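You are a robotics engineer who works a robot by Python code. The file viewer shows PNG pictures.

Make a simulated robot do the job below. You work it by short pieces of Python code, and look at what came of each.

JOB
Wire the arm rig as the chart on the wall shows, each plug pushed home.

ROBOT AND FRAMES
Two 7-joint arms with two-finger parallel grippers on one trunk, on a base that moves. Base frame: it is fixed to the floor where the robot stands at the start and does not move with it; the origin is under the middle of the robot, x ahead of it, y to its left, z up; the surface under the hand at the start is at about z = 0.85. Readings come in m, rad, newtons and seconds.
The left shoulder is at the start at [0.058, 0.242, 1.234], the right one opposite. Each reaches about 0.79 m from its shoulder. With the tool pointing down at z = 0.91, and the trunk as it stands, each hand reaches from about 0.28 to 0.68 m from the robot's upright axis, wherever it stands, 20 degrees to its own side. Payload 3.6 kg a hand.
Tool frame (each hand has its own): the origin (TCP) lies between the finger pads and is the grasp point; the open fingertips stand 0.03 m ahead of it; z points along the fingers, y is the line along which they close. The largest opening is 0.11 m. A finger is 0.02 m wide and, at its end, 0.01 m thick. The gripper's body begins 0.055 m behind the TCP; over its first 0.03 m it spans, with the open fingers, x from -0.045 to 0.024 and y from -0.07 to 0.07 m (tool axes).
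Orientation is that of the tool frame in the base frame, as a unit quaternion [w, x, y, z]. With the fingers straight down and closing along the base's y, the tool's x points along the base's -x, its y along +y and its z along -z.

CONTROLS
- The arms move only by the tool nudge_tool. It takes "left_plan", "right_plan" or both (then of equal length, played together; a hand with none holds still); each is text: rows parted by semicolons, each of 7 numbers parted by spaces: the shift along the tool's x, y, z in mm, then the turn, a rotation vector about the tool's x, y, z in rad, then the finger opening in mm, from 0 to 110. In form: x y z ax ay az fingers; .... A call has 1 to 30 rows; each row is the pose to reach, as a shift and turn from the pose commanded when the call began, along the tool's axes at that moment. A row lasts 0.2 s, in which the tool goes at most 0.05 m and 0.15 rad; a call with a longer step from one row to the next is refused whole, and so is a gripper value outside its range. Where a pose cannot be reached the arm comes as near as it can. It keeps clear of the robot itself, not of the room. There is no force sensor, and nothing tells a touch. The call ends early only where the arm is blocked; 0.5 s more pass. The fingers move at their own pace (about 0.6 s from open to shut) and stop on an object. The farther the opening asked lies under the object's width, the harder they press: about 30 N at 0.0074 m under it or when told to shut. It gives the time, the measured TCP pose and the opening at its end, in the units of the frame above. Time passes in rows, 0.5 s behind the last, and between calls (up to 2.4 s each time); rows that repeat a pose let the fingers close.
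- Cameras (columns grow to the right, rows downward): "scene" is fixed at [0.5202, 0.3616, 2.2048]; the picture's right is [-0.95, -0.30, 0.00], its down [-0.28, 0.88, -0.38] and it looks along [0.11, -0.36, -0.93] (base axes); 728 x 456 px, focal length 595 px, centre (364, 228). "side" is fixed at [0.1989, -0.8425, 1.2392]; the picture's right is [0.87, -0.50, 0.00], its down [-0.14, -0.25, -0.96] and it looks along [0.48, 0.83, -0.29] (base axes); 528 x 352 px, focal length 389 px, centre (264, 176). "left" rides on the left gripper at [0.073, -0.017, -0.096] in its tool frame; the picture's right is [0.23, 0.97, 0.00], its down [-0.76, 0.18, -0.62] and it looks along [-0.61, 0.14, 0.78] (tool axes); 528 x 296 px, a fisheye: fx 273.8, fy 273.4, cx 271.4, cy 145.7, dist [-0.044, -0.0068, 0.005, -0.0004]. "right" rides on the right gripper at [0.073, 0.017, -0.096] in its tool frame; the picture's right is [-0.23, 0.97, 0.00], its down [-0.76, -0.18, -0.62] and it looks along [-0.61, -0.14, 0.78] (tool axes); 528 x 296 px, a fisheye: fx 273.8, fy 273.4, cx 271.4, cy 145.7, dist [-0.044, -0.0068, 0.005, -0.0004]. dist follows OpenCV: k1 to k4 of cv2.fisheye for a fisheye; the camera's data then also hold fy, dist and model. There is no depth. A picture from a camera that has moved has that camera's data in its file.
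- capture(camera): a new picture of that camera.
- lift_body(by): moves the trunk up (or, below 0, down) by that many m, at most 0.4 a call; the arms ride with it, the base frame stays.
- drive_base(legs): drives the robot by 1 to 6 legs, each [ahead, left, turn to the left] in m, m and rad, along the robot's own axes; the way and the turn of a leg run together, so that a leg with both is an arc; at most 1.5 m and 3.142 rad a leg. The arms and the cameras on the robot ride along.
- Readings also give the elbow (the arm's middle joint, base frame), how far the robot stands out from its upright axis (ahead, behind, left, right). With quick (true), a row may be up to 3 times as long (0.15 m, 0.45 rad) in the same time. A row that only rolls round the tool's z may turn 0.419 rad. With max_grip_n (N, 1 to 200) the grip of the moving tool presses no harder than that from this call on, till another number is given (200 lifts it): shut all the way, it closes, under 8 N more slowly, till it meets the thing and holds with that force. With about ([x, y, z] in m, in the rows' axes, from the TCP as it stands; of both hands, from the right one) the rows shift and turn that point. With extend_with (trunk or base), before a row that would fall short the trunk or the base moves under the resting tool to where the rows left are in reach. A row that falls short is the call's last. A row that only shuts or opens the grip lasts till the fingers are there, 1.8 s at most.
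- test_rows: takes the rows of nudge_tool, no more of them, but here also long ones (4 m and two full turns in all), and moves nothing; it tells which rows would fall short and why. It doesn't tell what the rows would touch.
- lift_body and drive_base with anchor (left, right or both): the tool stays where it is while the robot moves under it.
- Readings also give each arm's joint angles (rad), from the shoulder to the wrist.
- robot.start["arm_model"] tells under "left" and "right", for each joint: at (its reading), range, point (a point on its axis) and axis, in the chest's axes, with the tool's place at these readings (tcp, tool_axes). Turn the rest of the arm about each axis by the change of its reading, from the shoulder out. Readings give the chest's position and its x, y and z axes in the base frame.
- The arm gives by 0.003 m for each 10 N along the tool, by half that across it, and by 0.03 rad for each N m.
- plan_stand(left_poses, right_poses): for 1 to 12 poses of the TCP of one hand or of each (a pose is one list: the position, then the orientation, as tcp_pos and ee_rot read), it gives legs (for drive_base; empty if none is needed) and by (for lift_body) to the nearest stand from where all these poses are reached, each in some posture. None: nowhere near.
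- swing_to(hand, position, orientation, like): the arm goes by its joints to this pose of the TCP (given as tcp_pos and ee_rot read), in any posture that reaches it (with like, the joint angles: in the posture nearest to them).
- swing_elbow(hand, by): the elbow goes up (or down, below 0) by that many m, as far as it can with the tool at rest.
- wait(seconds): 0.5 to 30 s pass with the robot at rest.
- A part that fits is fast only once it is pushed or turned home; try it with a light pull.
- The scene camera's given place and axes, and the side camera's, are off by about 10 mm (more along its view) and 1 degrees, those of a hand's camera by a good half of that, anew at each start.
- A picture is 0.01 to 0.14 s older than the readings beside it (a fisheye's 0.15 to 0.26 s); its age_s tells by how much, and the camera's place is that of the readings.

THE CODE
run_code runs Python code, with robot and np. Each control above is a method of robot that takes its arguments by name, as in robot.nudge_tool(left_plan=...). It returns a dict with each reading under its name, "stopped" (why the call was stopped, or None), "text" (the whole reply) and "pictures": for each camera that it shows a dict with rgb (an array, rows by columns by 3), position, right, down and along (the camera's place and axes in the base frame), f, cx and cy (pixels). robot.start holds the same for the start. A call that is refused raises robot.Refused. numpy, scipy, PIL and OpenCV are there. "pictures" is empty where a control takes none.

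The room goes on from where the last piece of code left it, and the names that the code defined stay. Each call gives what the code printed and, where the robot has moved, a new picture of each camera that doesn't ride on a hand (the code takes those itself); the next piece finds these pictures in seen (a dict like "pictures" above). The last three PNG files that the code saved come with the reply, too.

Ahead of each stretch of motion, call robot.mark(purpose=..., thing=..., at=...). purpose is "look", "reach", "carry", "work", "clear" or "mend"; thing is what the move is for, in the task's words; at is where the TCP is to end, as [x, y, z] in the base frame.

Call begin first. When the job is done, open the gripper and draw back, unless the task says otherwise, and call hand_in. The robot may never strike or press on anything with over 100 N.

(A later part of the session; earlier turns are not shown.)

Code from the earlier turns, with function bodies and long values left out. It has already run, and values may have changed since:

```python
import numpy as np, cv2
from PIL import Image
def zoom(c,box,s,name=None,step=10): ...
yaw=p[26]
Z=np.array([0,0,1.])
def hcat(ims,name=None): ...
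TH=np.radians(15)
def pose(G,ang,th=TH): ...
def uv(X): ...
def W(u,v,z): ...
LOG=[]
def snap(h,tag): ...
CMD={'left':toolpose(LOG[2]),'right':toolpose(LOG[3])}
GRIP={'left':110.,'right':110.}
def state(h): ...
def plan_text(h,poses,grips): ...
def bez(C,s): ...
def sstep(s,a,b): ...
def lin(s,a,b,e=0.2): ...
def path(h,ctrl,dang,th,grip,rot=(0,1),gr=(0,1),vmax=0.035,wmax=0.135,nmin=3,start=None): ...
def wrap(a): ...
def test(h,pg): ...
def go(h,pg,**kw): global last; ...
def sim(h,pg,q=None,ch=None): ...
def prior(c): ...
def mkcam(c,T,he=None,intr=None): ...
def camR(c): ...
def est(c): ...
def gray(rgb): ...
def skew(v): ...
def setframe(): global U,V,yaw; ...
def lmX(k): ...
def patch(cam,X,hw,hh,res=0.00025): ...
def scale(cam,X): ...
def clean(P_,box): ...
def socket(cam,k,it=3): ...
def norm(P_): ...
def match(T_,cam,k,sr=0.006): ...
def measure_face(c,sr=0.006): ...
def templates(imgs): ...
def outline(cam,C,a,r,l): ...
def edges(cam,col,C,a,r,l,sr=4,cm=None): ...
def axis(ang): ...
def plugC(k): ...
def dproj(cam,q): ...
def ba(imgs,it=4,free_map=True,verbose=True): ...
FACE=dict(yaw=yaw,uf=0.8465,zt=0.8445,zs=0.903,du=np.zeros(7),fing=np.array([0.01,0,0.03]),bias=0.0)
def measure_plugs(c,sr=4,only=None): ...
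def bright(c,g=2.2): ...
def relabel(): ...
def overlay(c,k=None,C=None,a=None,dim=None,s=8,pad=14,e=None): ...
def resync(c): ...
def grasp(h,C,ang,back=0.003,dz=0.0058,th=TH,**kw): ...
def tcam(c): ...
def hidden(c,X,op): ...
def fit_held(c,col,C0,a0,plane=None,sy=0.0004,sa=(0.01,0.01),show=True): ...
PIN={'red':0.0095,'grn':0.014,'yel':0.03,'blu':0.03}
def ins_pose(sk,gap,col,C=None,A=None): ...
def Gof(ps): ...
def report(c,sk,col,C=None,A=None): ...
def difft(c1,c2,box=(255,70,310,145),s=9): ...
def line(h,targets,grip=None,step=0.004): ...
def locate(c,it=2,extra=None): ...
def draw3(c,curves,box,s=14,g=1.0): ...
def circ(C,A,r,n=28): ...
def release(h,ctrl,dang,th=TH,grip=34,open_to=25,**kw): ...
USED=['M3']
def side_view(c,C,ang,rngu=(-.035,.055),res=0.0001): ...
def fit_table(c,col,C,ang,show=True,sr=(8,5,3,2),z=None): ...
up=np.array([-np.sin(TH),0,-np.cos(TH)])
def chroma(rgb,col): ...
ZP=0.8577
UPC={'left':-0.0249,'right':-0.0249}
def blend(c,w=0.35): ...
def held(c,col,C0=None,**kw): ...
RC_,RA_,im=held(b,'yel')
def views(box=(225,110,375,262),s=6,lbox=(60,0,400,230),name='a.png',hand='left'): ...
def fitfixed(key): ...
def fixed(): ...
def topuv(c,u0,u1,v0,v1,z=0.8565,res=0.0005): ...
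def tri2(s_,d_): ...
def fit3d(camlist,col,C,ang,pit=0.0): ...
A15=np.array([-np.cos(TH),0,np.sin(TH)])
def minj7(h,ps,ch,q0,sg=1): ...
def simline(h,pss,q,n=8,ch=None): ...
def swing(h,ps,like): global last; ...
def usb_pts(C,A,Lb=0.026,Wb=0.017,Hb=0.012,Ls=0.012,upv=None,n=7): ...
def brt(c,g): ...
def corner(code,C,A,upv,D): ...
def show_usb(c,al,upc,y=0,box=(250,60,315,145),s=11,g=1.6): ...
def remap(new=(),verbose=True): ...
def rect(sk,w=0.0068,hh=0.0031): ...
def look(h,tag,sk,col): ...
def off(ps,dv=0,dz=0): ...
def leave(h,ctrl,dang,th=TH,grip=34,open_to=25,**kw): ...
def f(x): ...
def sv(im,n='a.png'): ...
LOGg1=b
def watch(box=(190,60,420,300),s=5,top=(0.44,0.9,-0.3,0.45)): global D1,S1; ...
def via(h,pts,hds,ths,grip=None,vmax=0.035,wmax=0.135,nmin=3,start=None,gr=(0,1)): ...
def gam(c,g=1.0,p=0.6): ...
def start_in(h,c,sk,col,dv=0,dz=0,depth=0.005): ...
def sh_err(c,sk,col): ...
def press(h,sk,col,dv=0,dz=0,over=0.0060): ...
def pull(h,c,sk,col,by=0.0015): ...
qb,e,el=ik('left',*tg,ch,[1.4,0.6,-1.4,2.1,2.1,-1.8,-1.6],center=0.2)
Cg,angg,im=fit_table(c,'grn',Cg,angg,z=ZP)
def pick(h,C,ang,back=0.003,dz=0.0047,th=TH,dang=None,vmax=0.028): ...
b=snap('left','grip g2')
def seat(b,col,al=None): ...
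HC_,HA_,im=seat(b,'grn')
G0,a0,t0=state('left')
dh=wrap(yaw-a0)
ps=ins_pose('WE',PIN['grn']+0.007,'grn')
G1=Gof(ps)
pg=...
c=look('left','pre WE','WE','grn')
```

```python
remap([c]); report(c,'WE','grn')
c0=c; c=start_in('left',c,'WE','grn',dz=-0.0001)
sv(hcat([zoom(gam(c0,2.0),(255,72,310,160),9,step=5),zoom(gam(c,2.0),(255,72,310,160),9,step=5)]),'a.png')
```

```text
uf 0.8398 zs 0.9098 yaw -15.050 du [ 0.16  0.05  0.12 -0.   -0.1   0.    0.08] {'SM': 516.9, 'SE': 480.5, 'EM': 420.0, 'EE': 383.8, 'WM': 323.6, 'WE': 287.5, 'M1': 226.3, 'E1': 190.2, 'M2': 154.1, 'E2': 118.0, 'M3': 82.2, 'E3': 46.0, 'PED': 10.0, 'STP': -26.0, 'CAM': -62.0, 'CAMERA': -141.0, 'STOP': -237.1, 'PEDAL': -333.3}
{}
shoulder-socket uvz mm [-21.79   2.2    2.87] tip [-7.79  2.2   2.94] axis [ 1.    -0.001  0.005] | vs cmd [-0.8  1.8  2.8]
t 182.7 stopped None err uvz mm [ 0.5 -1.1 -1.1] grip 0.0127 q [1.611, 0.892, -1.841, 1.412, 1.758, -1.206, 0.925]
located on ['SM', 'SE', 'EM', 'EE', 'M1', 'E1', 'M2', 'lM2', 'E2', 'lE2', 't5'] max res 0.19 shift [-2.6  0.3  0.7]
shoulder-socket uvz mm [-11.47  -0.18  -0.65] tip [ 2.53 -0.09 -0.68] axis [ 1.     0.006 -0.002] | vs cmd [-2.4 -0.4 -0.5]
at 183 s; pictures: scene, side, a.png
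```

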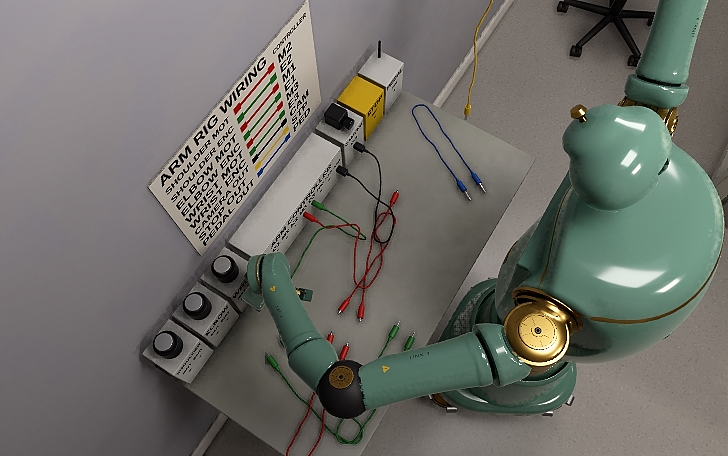

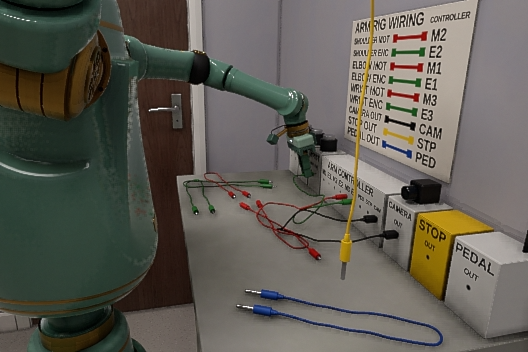

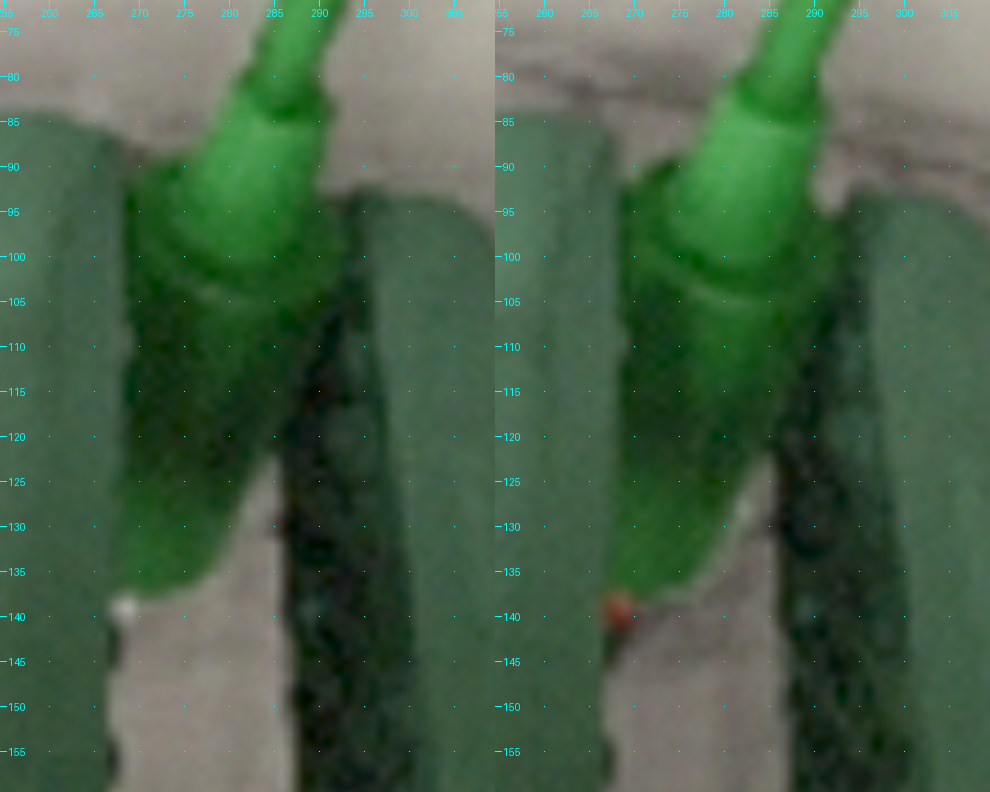

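```python
go('left',line('left',[off(ins_pose('WE',0.004,'grn'),0,0.0001)],step=0.003)); c=look('left','in2 WE','WE','grn')
if sh_err(c,'WE','grn')[0]>-7.5:
    c1=press('left','WE','grn',dz=0.0001)
    sv(hcat([zoom(gam(c,2.0),(255,72,310,160),9,step=5),zoom(gam(c1,2.0),(255,72,310,160),9,step=5)]),'a.png')
```

```text
t 183.3 stopped None err uvz mm [-0.8  0.3 -0.4] grip 0.0127 q [1.607, 0.88, -1.836, 1.388, 1.766, -1.206, 0.911]
located on ['SM', 'SE', 'EM', 'EE', 'M1', 'E1', 'lE1', 'M2', 'lM2', 'E2', 'lE2', 't5'] max res 0.52 shift [-1.2  0.   0.4]
shoulder-socket uvz mm [-6.03 -0.12 -0.71] tip [ 7.97 -0.05 -0.75] axis [ 1.     0.005 -0.003] | vs cmd [-2.  -0.3 -0.7]
t 184.4 stopped None err uvz mm [-4.5  0.2  0.6] grip 0.0127 q [1.599, 0.85, -1.826, 1.33, 1.801, -1.222, 0.876]
located on ['SM', 'SE', 'EM', 'EE', 'M1', 'lM1', 'E1', 'lE1', 'M2', 'lM2', 'E2', 'lE2', 't5'] max res 0.48 shift [-1.2 -0.2 -0.3]
shoulder-socket uvz mm [ 0.07 -0.21 -0.53] tip [14.07 -0.15 -0.73] axis [ 1.     0.004 -0.015] | vs cmd [-5.6 -0.4 -0.2]
at 184 s; pictures: scene, side, a.png
```

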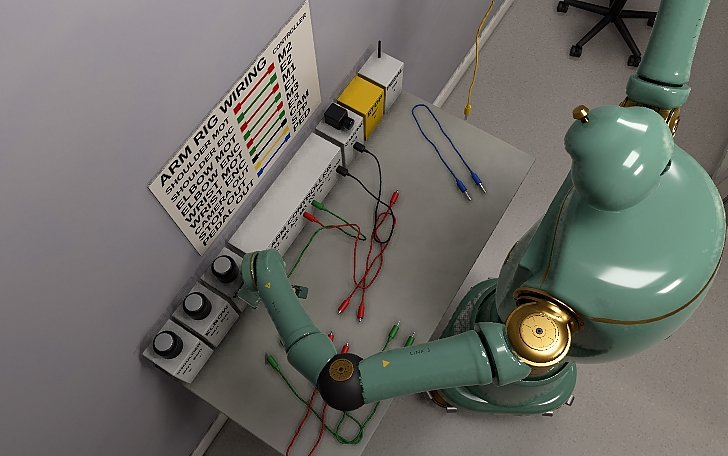

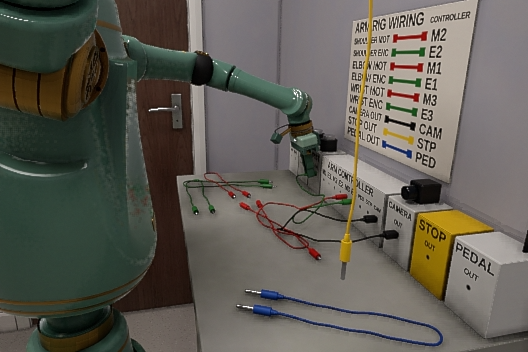

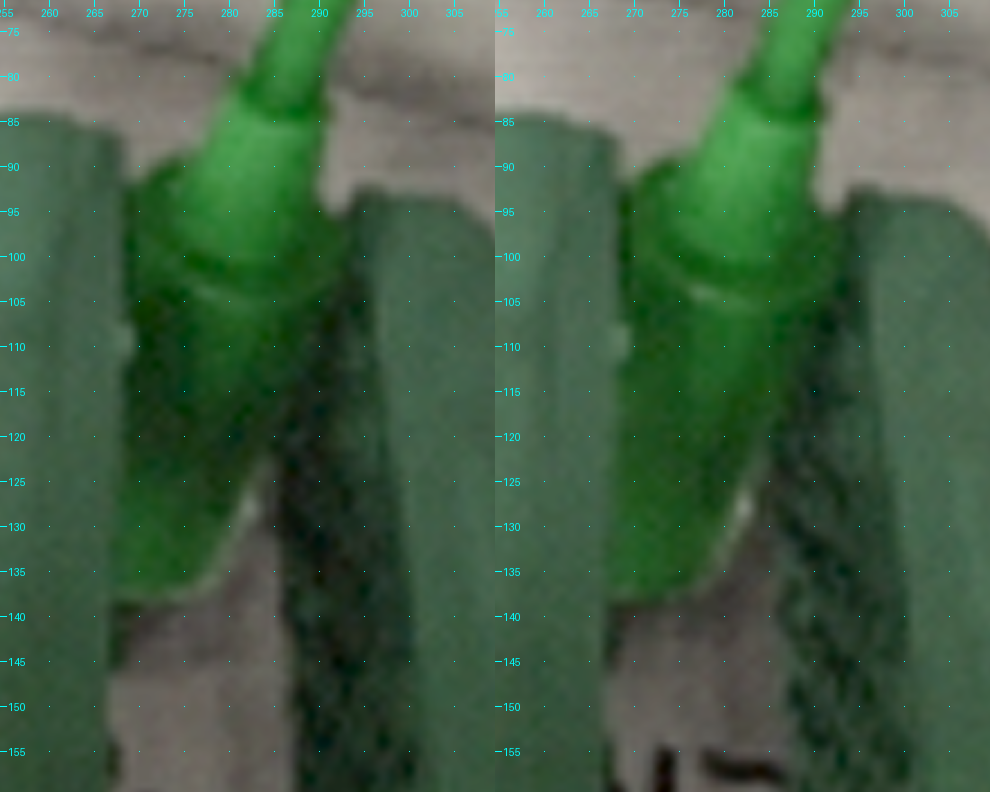

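```python
c2=pull('left',c1,'WE','grn')
assert sh_err(c2,'WE','grn')[0]>-0.8
USED.append('WE')
S1,D1=fixed(); sv(topuv(S1,0.62,0.76,-0.14,0.06,res=0.0002),'a.png')
```

```text
t 185.0 stopped None err uvz mm [2.3 0.  0.3] grip 0.0127 q [1.602, 0.866, -1.829, 1.363, 1.773, -1.211, 0.899]
located on ['SM', 'SE', 'EM', 'EE', 'M1', 'E1', 'lE1', 'M2', 'lM2', 'E2', 'lE2', 't5'] max res 0.51 shift [-0.9  0.  -0.1]
shoulder-socket uvz mm [ 0.17 -0.12 -0.51] tip [14.17 -0.06 -0.58] axis [ 1.     0.004 -0.005] | vs cmd [ 1.3 -0.3 -0.5]
at 185 s; pictures: scene, side, a.png
```

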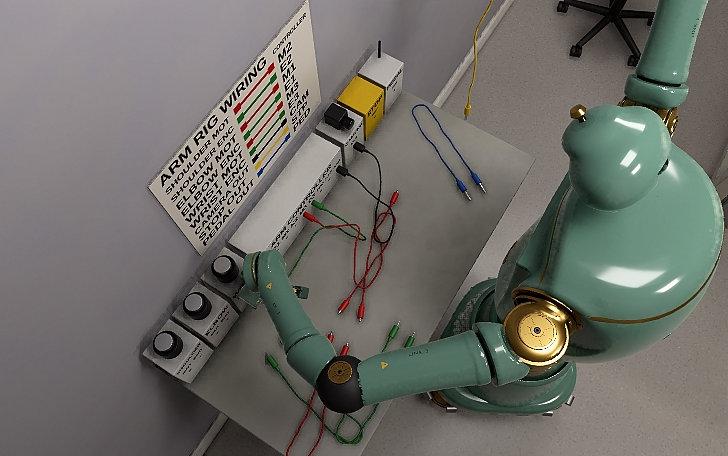

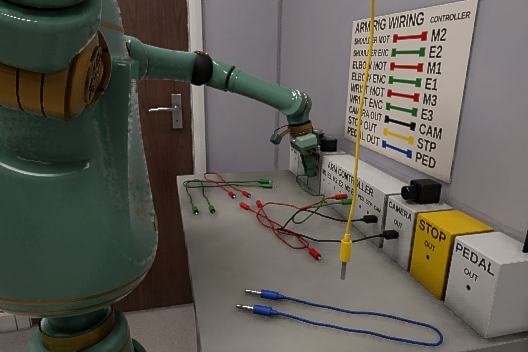

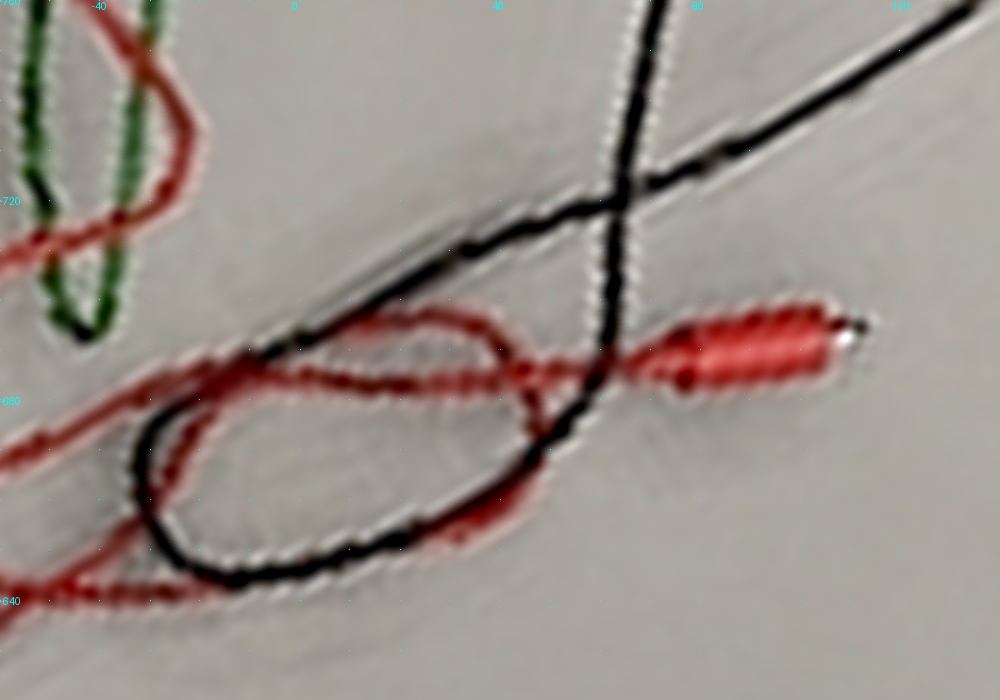

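```python
Cr=W(0.691,-0.091,ZP); angr=yaw+np.radians(-83)
G0,a0,t0=state('left')
pg=leave('left',[W(0.72,0.24,1.04),W(0.68,0.05,1.02),W(0.685,-0.03,0.975)],wrap(angr-a0),TH,34)
print(len(pg[0])); sim('left',pg); test('left',pg)
robot.mark(purpose='reach',thing='red lead plug for WRIST MOT',at=[float(x) for x in Cr])
go('left',pg)
c=snap('left','way RC1'); c['used']=list(USED); blend(c); locate(c)
sv(Image.fromarray(gam(c,1.2,0.8)['rgb']).resize((1584,888),Image.BICUBIC),'c.png')
Cr,angr,im=fit_table(c,'red',Cr,angr,z=ZP); sv(im,'a.png')
```

```text
19
sim end q [ 1.66  0.49 -1.7   1.8   1.96 -1.4   0.25] min margin 0.57 err 0.0000 elbow [0.58 0.29 1.22]
19 rows: every row is in reach
t 189.5 stopped None err uvz mm [ 2.4 -1.3  0.6] grip 0.0337 q [1.663, 0.489, -1.702, 1.798, 1.962, -1.395, 0.25]
located on ['lE3', 'PED', 'lPED', 'STP', 'lSTP', 'lCAM', 't0', 't1'] max res 0.07 shift [ 0.3 -0.1  0.8]
plug uv [ 0.6905 -0.0896  0.8577] heading -82.7 moved [-0.5  1.4  0. ] n 34 rms 0.37
at 189 s; pictures: scene, side, c.png, a.png
```

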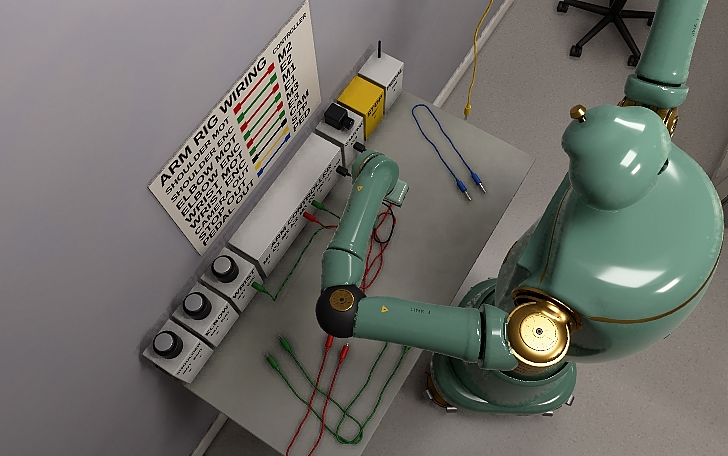

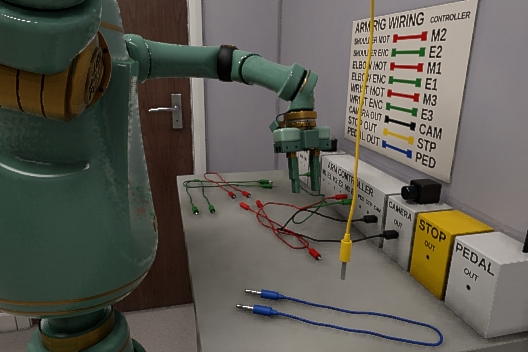

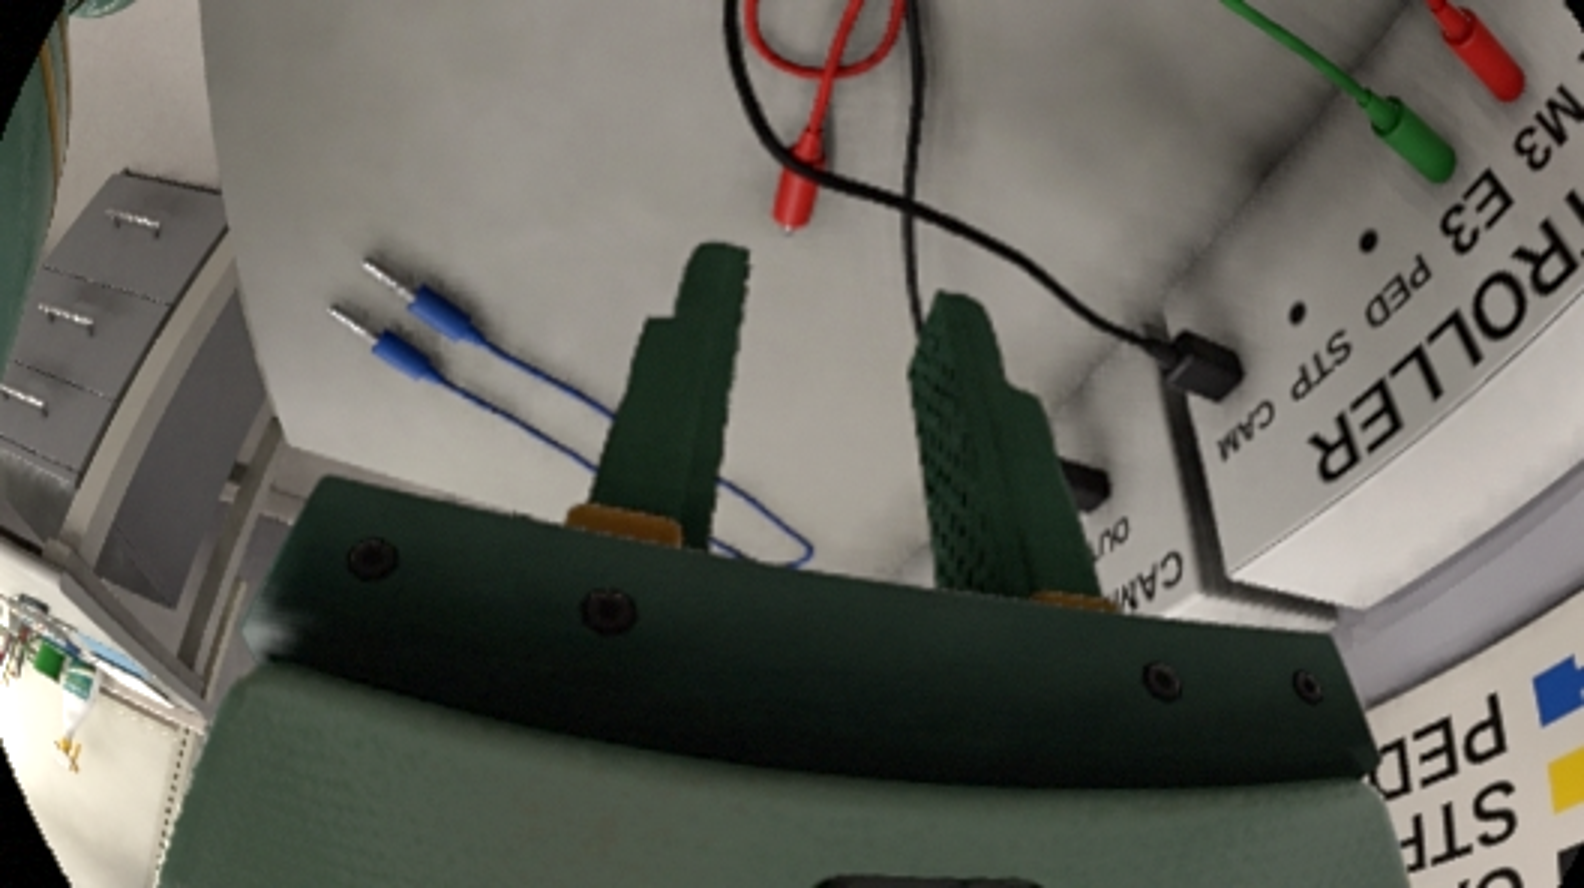

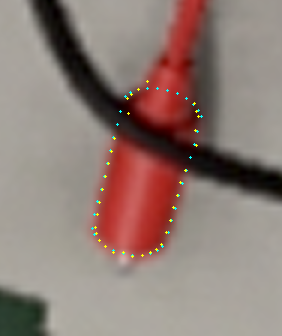

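```python
resync(c); pick('left',Cr,angr)
b=snap('left','grip RC1'); b['used']=list(USED); blend(b); locate(b); print(b['tcp'][2],b['T'][0][2])
HC_,HA_,im=seat(b,'red')
sv(hcat([zoom(gam(LOG[6],1.6),(255,72,310,150),8,step=5),zoom(gam(LOGg1,1.6),(255,72,310,150),8,step=5),zoom(gam(b,1.6),(255,72,310,150),8,step=5)]),'b.png')
```

```text
shift [   2.8  -54.9 -121.2] turn 0.3
t 191.8 stopped None err uvz mm [-0.2  0.2  0.8] grip 0.0126 q [1.417, 0.274, -1.759, 1.534, 1.698, -1.236, 0.204]
located on ['lCAM'] max res 0.04 shift [-0.4 -1.   0. ]
0.8816 0.88165690026197
0.008 held C [-2.42  0.18 26.41] yaw/pitch [ 0.006 -0.014] n 17 rms 0.32 along 9.18 
0.0105 held C [-2.75  0.18 26.5 ] yaw/pitch [ 0.005 -0.011] n 15 rms 0.23 along 9.51 
0.013 held C [-2.35  0.18 26.39] yaw/pitch [ 0.006 -0.013] n 17 rms 0.33 along 9.10
at 192 s; pictures: scene, side, b.png
```

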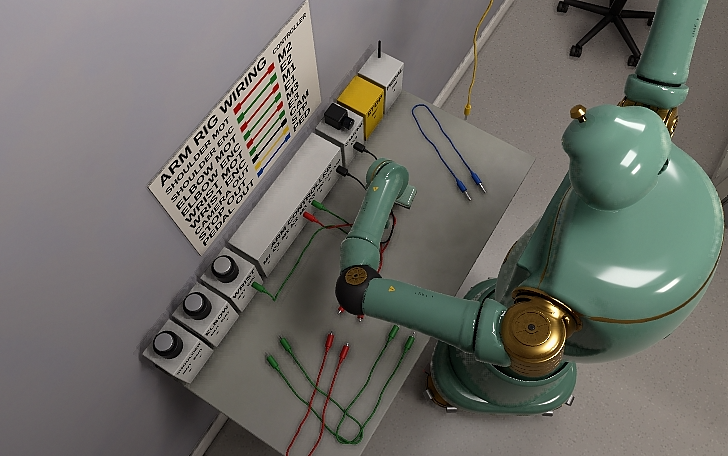

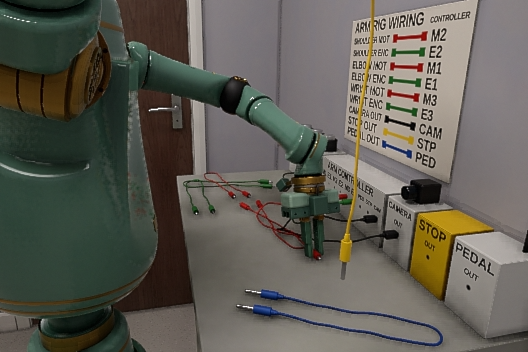

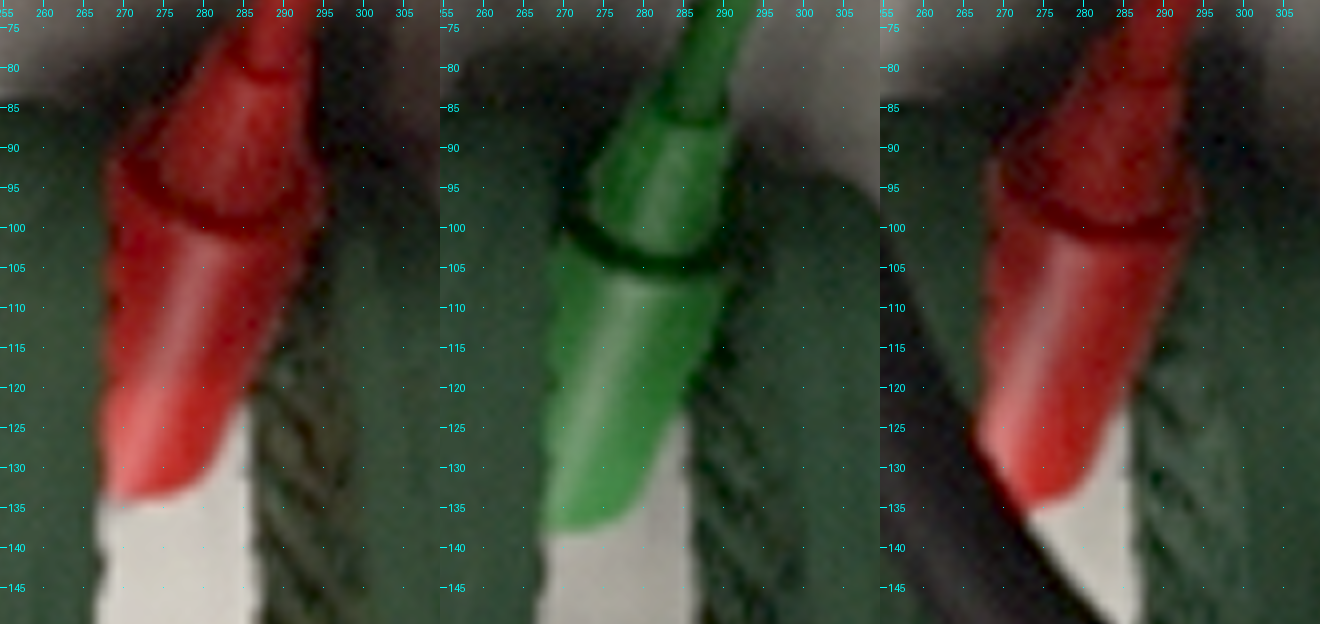

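```python
HA=A15; HC=A15*0.0098+up*UPC['left']; LOGr=b
G0,a0,t0=state('left'); dh=wrap(yaw-a0); print(np.degrees(dh))
ps=ins_pose('WM',PIN['red']+0.007,'red'); G1=Gof(ps); print(uv(G1))
pg=via('left',[W(0.665,-0.092,0.872),W(0.59,-0.075,0.885),W(0.55,0.0,0.95),W(0.59,0.13,1.04),W(0.71,0.27,1.05),W(0.778,0.32,0.965),G1],dh*np.array([0,0,0.1,0.45,0.88,1,1]),[TH]*7,vmax=0.035)
print(len(pg[0]),min(Gof(p)[2] for p in pg[0])); sim('left',pg); test('left',pg)
robot.mark(purpose='carry',thing='red lead plug to WRIST MOT',at=[float(x) for x in ps[0]])
go('left',pg)
c=look('left','pre WM','WM','red')
sv(hcat([zoom(gam(LOG[7],2.0),(255,72,310,160),8,step=5),zoom(gam(c,2.0),(255,72,310,160),8,step=5)]),'c.png')
watch(box=(200,130,420,290),s=5)
```

```text
82.73642058432783
[0.8073 0.3236 0.9086]
24 0.8602520115822094
sim end q [ 1.64  0.96 -1.88  1.39  1.8  -1.17  0.81] min margin 0.02 err 0.0000 elbow [0.49 0.41 1.21]
24 rows: every row is in reach
t 197.0 stopped None err uvz mm [-2.   2.3 -1. ] grip 0.0125 q [1.62, 0.958, -1.861, 1.386, 1.792, -1.175, 0.806]
located on ['SM', 'SE', 'EM', 'M1', 'E1', 'lE1', 'M2', 'lM2', 'E2', 't5', 't6'] max res 0.42 shift [-2.4  0.5  1.5]
shoulder-socket uvz mm [-20.77   2.65   0.49] tip [-11.27   2.66   0.45] axis [ 1.     0.001 -0.004] | vs cmd [-4.2  2.6  0.6]
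at 197 s; pictures: scene, side, c.png, b.png, a.png
```

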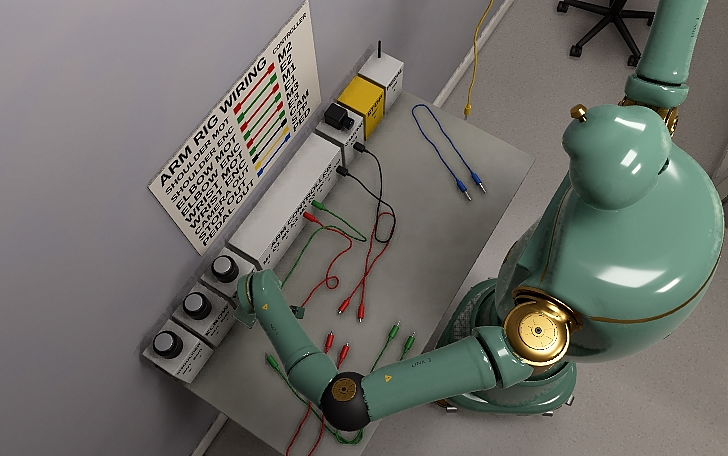

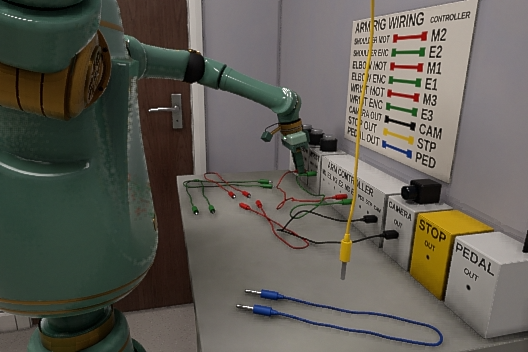

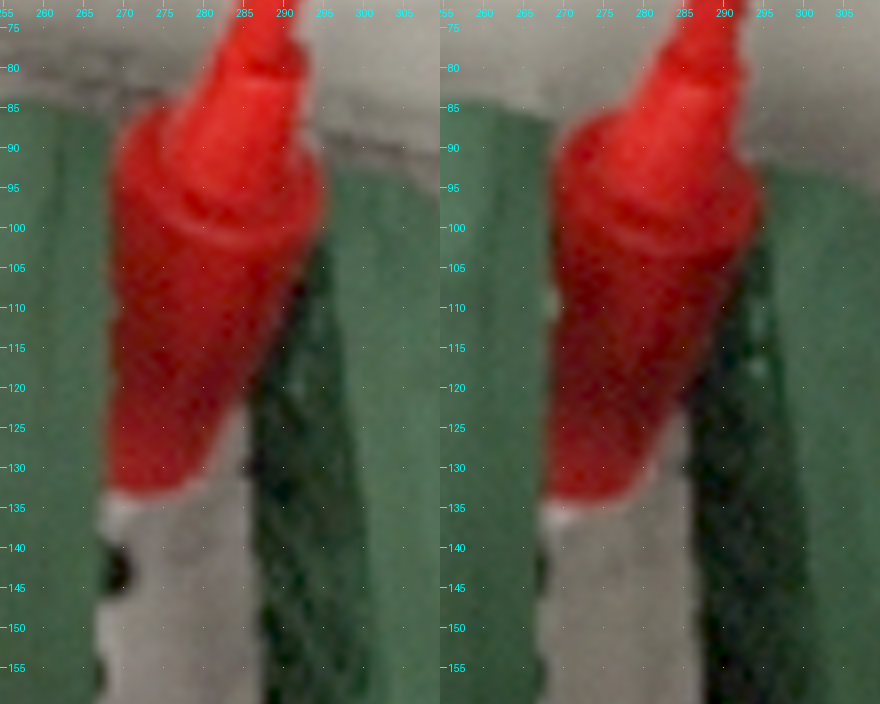

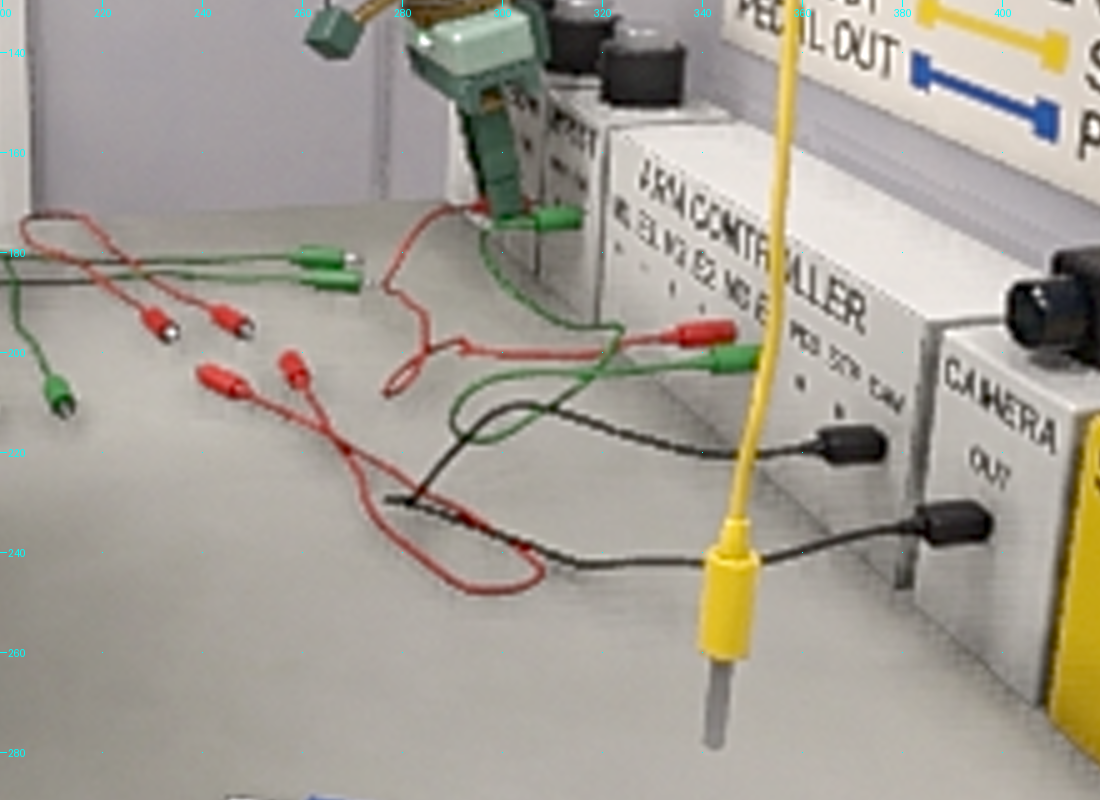

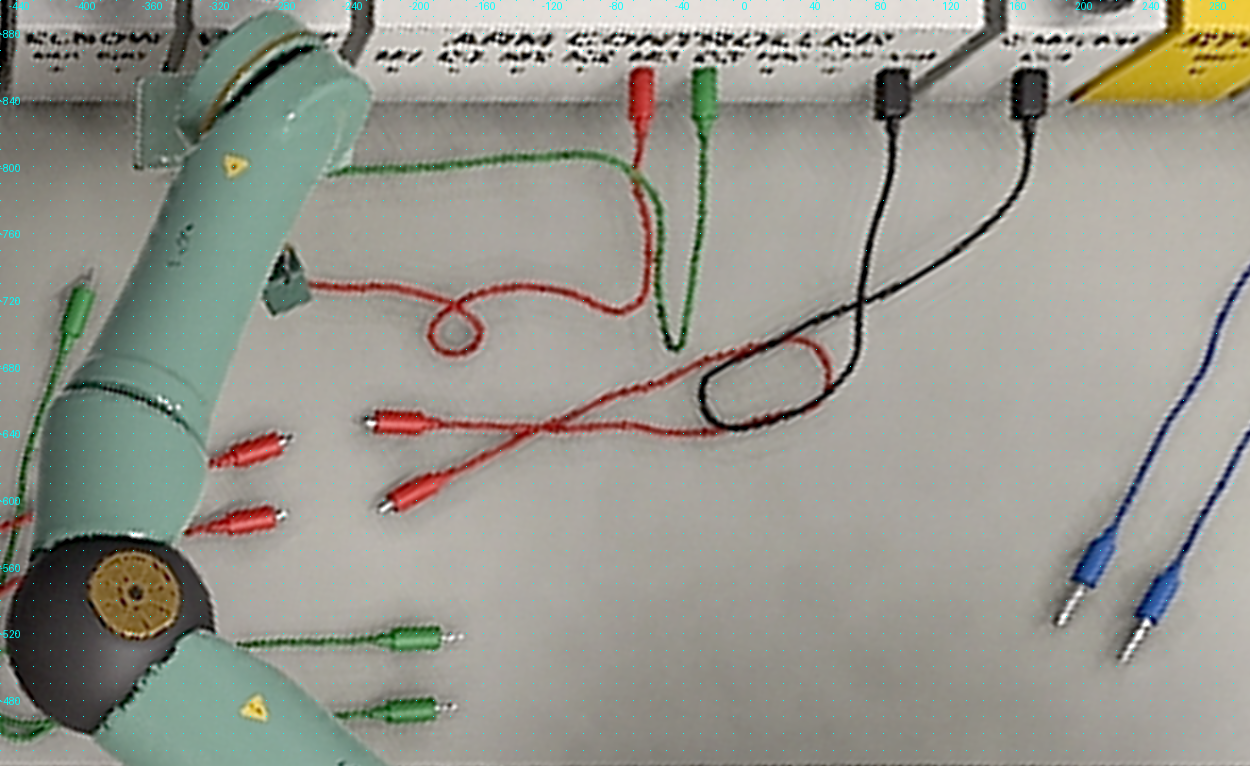

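```python
c0=c; c=start_in('left',c,'WM','red',dz=-0.0001,depth=0.0055)
sv(hcat([zoom(gam(c0,2.0),(255,72,310,160),9,step=5),zoom(gam(c,2.0),(255,72,310,160),9,step=5)]),'a.png')
```

```text
t 198.7 stopped None err uvz mm [-0.8  0.2 -0.8] grip 0.0126 q [1.607, 0.908, -1.845, 1.309, 1.817, -1.18, 0.778]
located on ['SM', 'SE', 'EM', 'EE', 'M1', 'lM1', 'E1', 'lE1', 'M2', 'lM2', 'E2', 't6'] max res 0.59 shift [-1.6  0.4  0.1]
shoulder-socket uvz mm [-5.96 -0.39 -0.09] tip [ 3.54 -0.34 -0.08] axis [1.    0.005 0.001] | vs cmd [-2.  -0.6 -0. ]
at 199 s; pictures: scene, side, a.png
```

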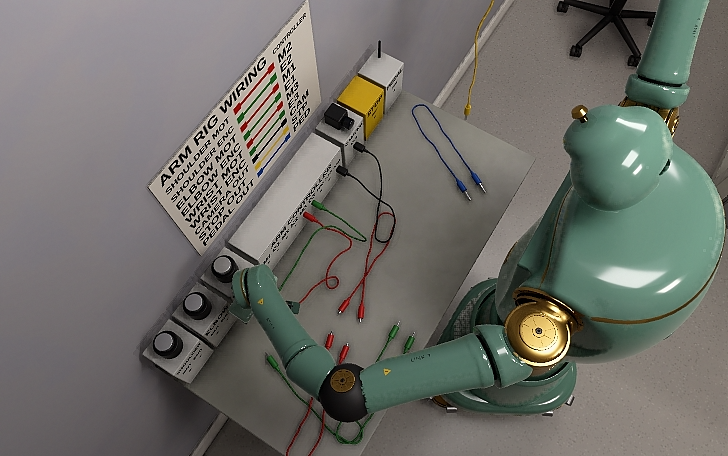

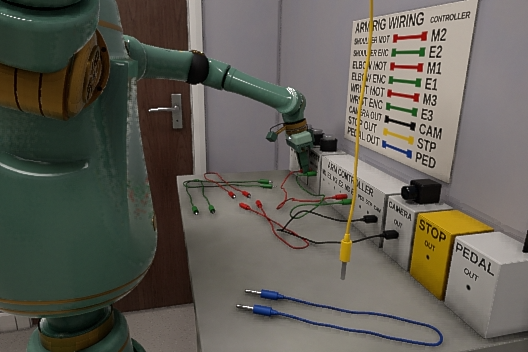

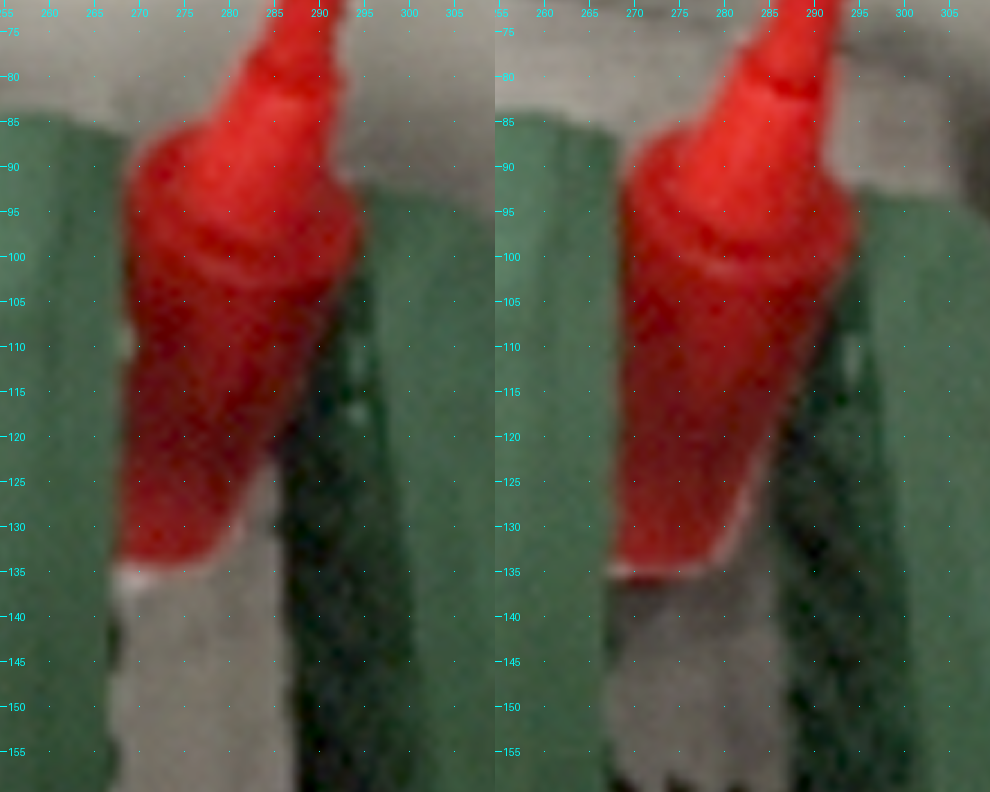

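```python
c1=press('left','WM','red')
if sh_err(c1,'WM','red')[0]>-1.0:
    c2=pull('left',c1,'WM','red')
    sv(hcat([zoom(gam(x,2.0),(255,72,310,160),7,step=5) for x in (c,c1,c2)]),'a.png')
```

```text
t 199.9 stopped None err uvz mm [-4.6 -0.5  0.4] grip 0.0125 q [1.606, 0.873, -1.861, 1.248, 1.855, -1.176, 0.735]
located on ['SM', 'SE', 'EM', 'EE', 'M1', 'lM1', 'E1', 'lE1', 'M2', 'lM2', 'E2', 't6'] max res 0.59 shift [-1.2  0.   0.2]
shoulder-socket uvz mm [-0.11 -0.26  0.03] tip [ 9.39 -0.25 -0.07] axis [ 1.     0.001 -0.01 ] | vs cmd [-5.9 -0.3  0.3]
t 200.5 stopped None err uvz mm [ 2.4 -0.7  0.1] grip 0.0125 q [1.609, 0.89, -1.862, 1.281, 1.826, -1.164, 0.763]
located on ['SM', 'SE', 'EM', 'EE', 'M1', 'lM1', 'E1', 'lE1', 'M2', 'lM2', 'E2', 't6'] max res 0.51 shift [-1.4  0.1  0.4]
shoulder-socket uvz mm [-0.05 -0.28  0.  ] tip [ 9.45 -0.25  0.02] axis [1.    0.002 0.002] | vs cmd [ 1.3 -0.4 -0. ]
at 201 s; pictures: scene, side, a.png
```

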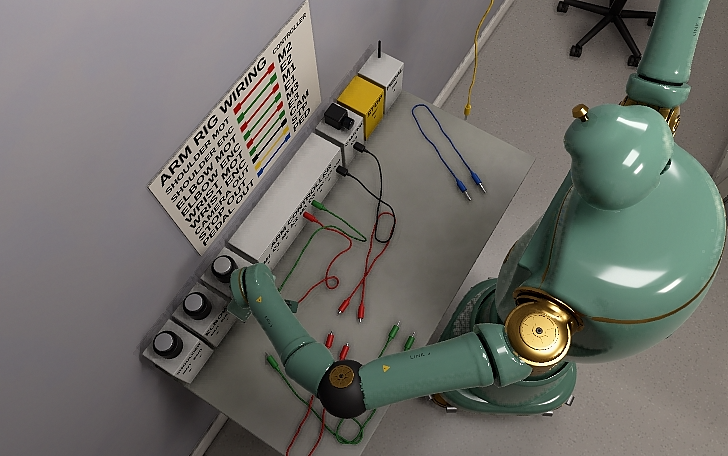

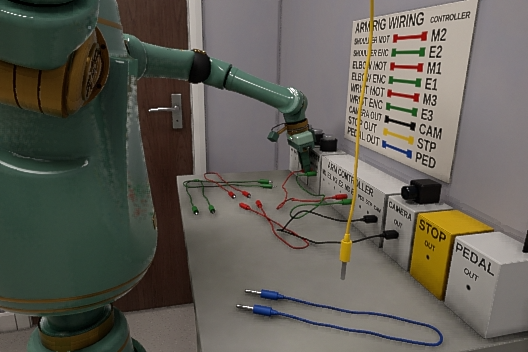

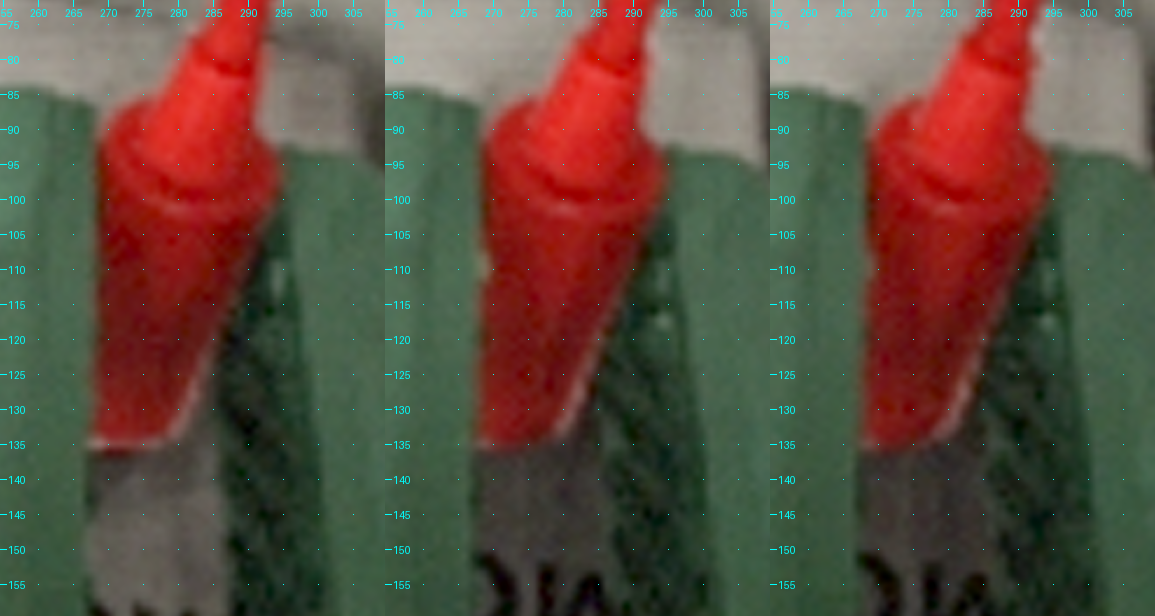

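```python
USED.append('WM')
G0,a0,t0=state('left')
pg=leave('left',[W(0.70,0.34,1.03),W(0.57,0.385,1.01)],np.radians(-88),TH,34)
print(len(pg[0])); sim('left',pg); test('left',pg)
robot.mark(purpose='clear',thing='red lead plug at WRIST MOT',at=[float(x) for x in pg[0][-1][0]])
go('left',pg)
c=snap('left','over left leads'); c['used']=list(USED); blend(c); locate(c)
sv(Image.fromarray(gam(c,1.2,0.8)['rgb']).resize((1584,888),Image.BICUBIC),'c.png')
```

```text
19
sim end q [ 1.78  1.68 -1.72  1.93  2.34 -1.76 -0.76] min margin 0.51 err 0.0000 elbow [0.28 0.48 1.23]
19 rows: every row is in reach
t 205.1 stopped None err uvz mm [ 4.6 -2.8 -2.5] grip 0.0334 q [1.672, 1.677, -1.607, 1.937, 2.346, -1.74, -0.761]
located on ['EM', 'EE', 'lWE', 'M1', 'E1', 'M2', 'E2'] max res 0.25 shift [-1.6 -0.3  0.9]
at 205 s; pictures: scene, side, c.png
```

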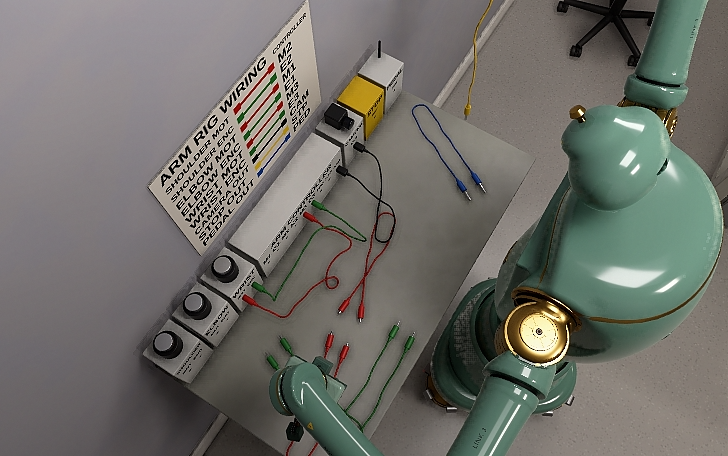

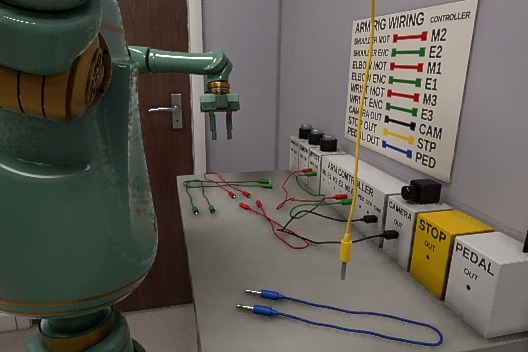

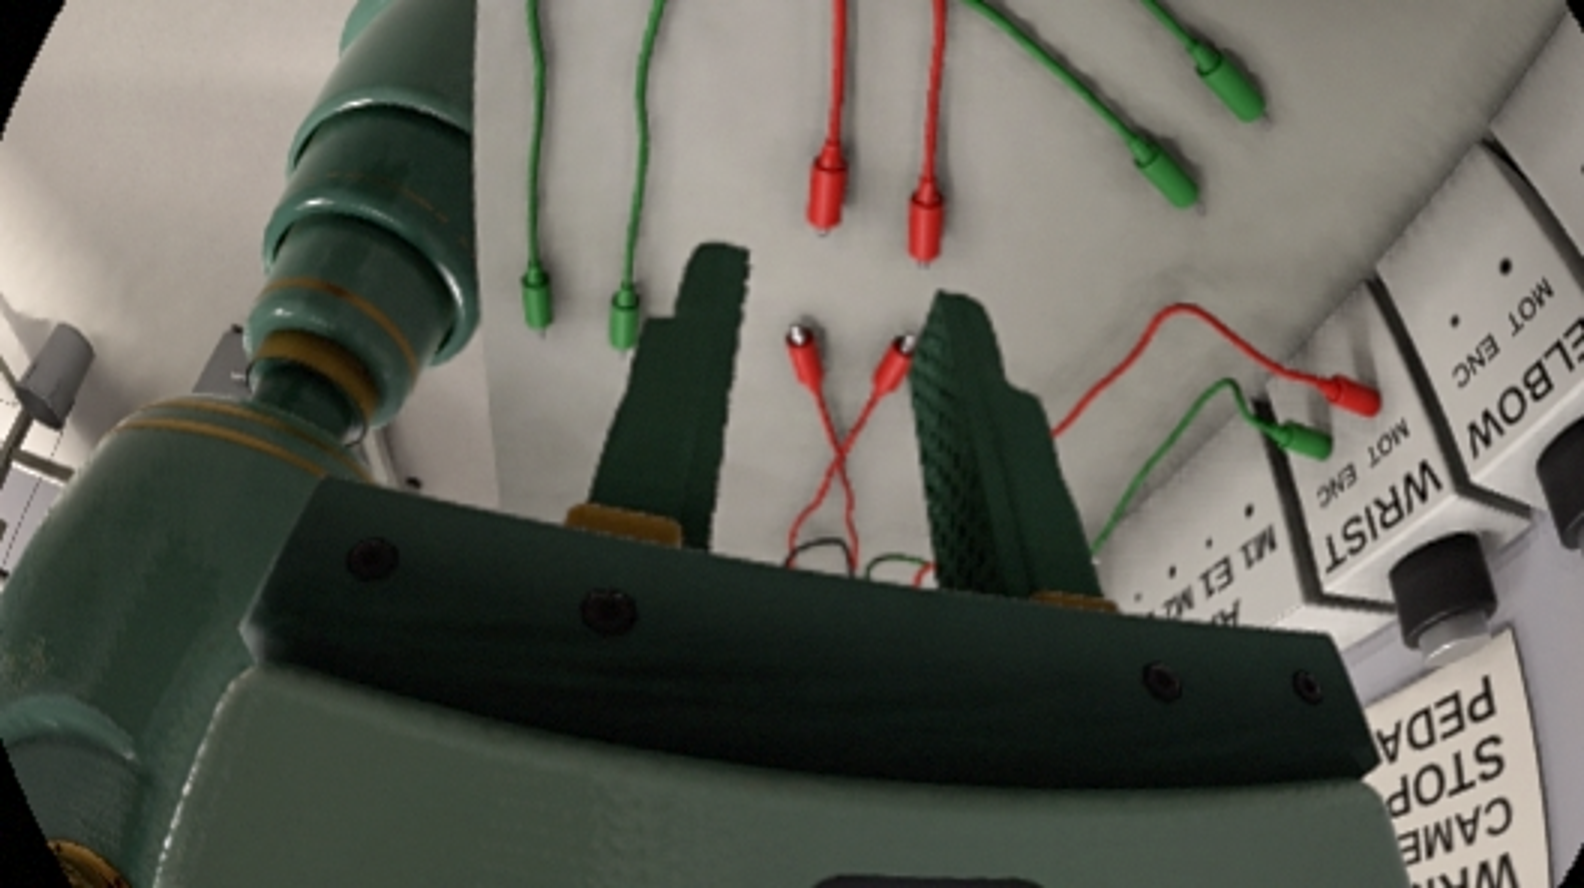

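```python
S1,D1=fixed()
sv(hcat([zoom(bright(S1),(450,90,490,130),12,step=10),zoom(bright(D1),(325,225,365,285),10,step=10)]),'a.png')
r0=snap('right','yellow held'); blend(r0)
print(uv(state('right')[0]),np.degrees(wrap(state('right')[1]-yaw)),state('right')[2],(uv(r0['T'][0]-CMD['right'][0])*1e3).round(1))
sv(hcat([zoom(gam(LOG[15],1.6),(235,72,300,160),8,step=5),zoom(gam(r0,1.6),(235,72,300,160),8,step=5)]),'b.png')
print(uv(tri2((468,118),(343,279))))
G0,a0,t0=state('right')
for tg,hd,th in ((W(0.575,-0.10,1.50),-22,0.95),(W(0.575,-0.10,1.50),-10,1.0),(W(0.585,-0.09,1.50),0,1.1)):
    pg=path('right',[tg],wrap(yaw+np.radians(hd)-a0),th,0,vmax=0.025); print(uv(tg),hd,th); sim('right',pg); test('right',pg)
print(RC_,RA_,UPC)
```

```text
[ 0.6595 -0.3409  1.52  ] -25.865343052452946 1.05 [1.  0.5 0.5]
[ 0.628  -0.3318  0.9517] [array([-0.5, -0.7]), array([-1.5,  0.4])]
[ 0.628  -0.3318  0.9517]
[ 0.575 -0.1    1.5  ] -22 0.95
sim end q [ 2.97  0.07 -1.59  1.39 -2.29  2.53 -2.61] min margin 0.00 err 0.0006 elbow [ 0.38 -0.31  1.53]
13 rows: every row is in reach
[ 0.575 -0.1    1.5  ] -10 1.0
sim end q [ 2.86  0.18 -1.41  1.55 -2.37  2.46 -2.61] min margin 0.02 err 0.0000 elbow [ 0.41 -0.34  1.52]
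13 rows: every row is in reach
[ 0.585 -0.09   1.5  ] 0 1.1
sim end q [ 2.75  0.25 -1.29  1.69 -2.44  2.34 -2.57] min margin 0.02 err 0.0000 elbow [ 0.43 -0.36  1.51]
13 rows: every row is in reach
[-0.0041 -0.      0.0269] [-0.9659  0.      0.2588] {'left': -0.0249, 'right': -0.0249}
at 205 s; pictures: scene, side, a.png, b.png
```

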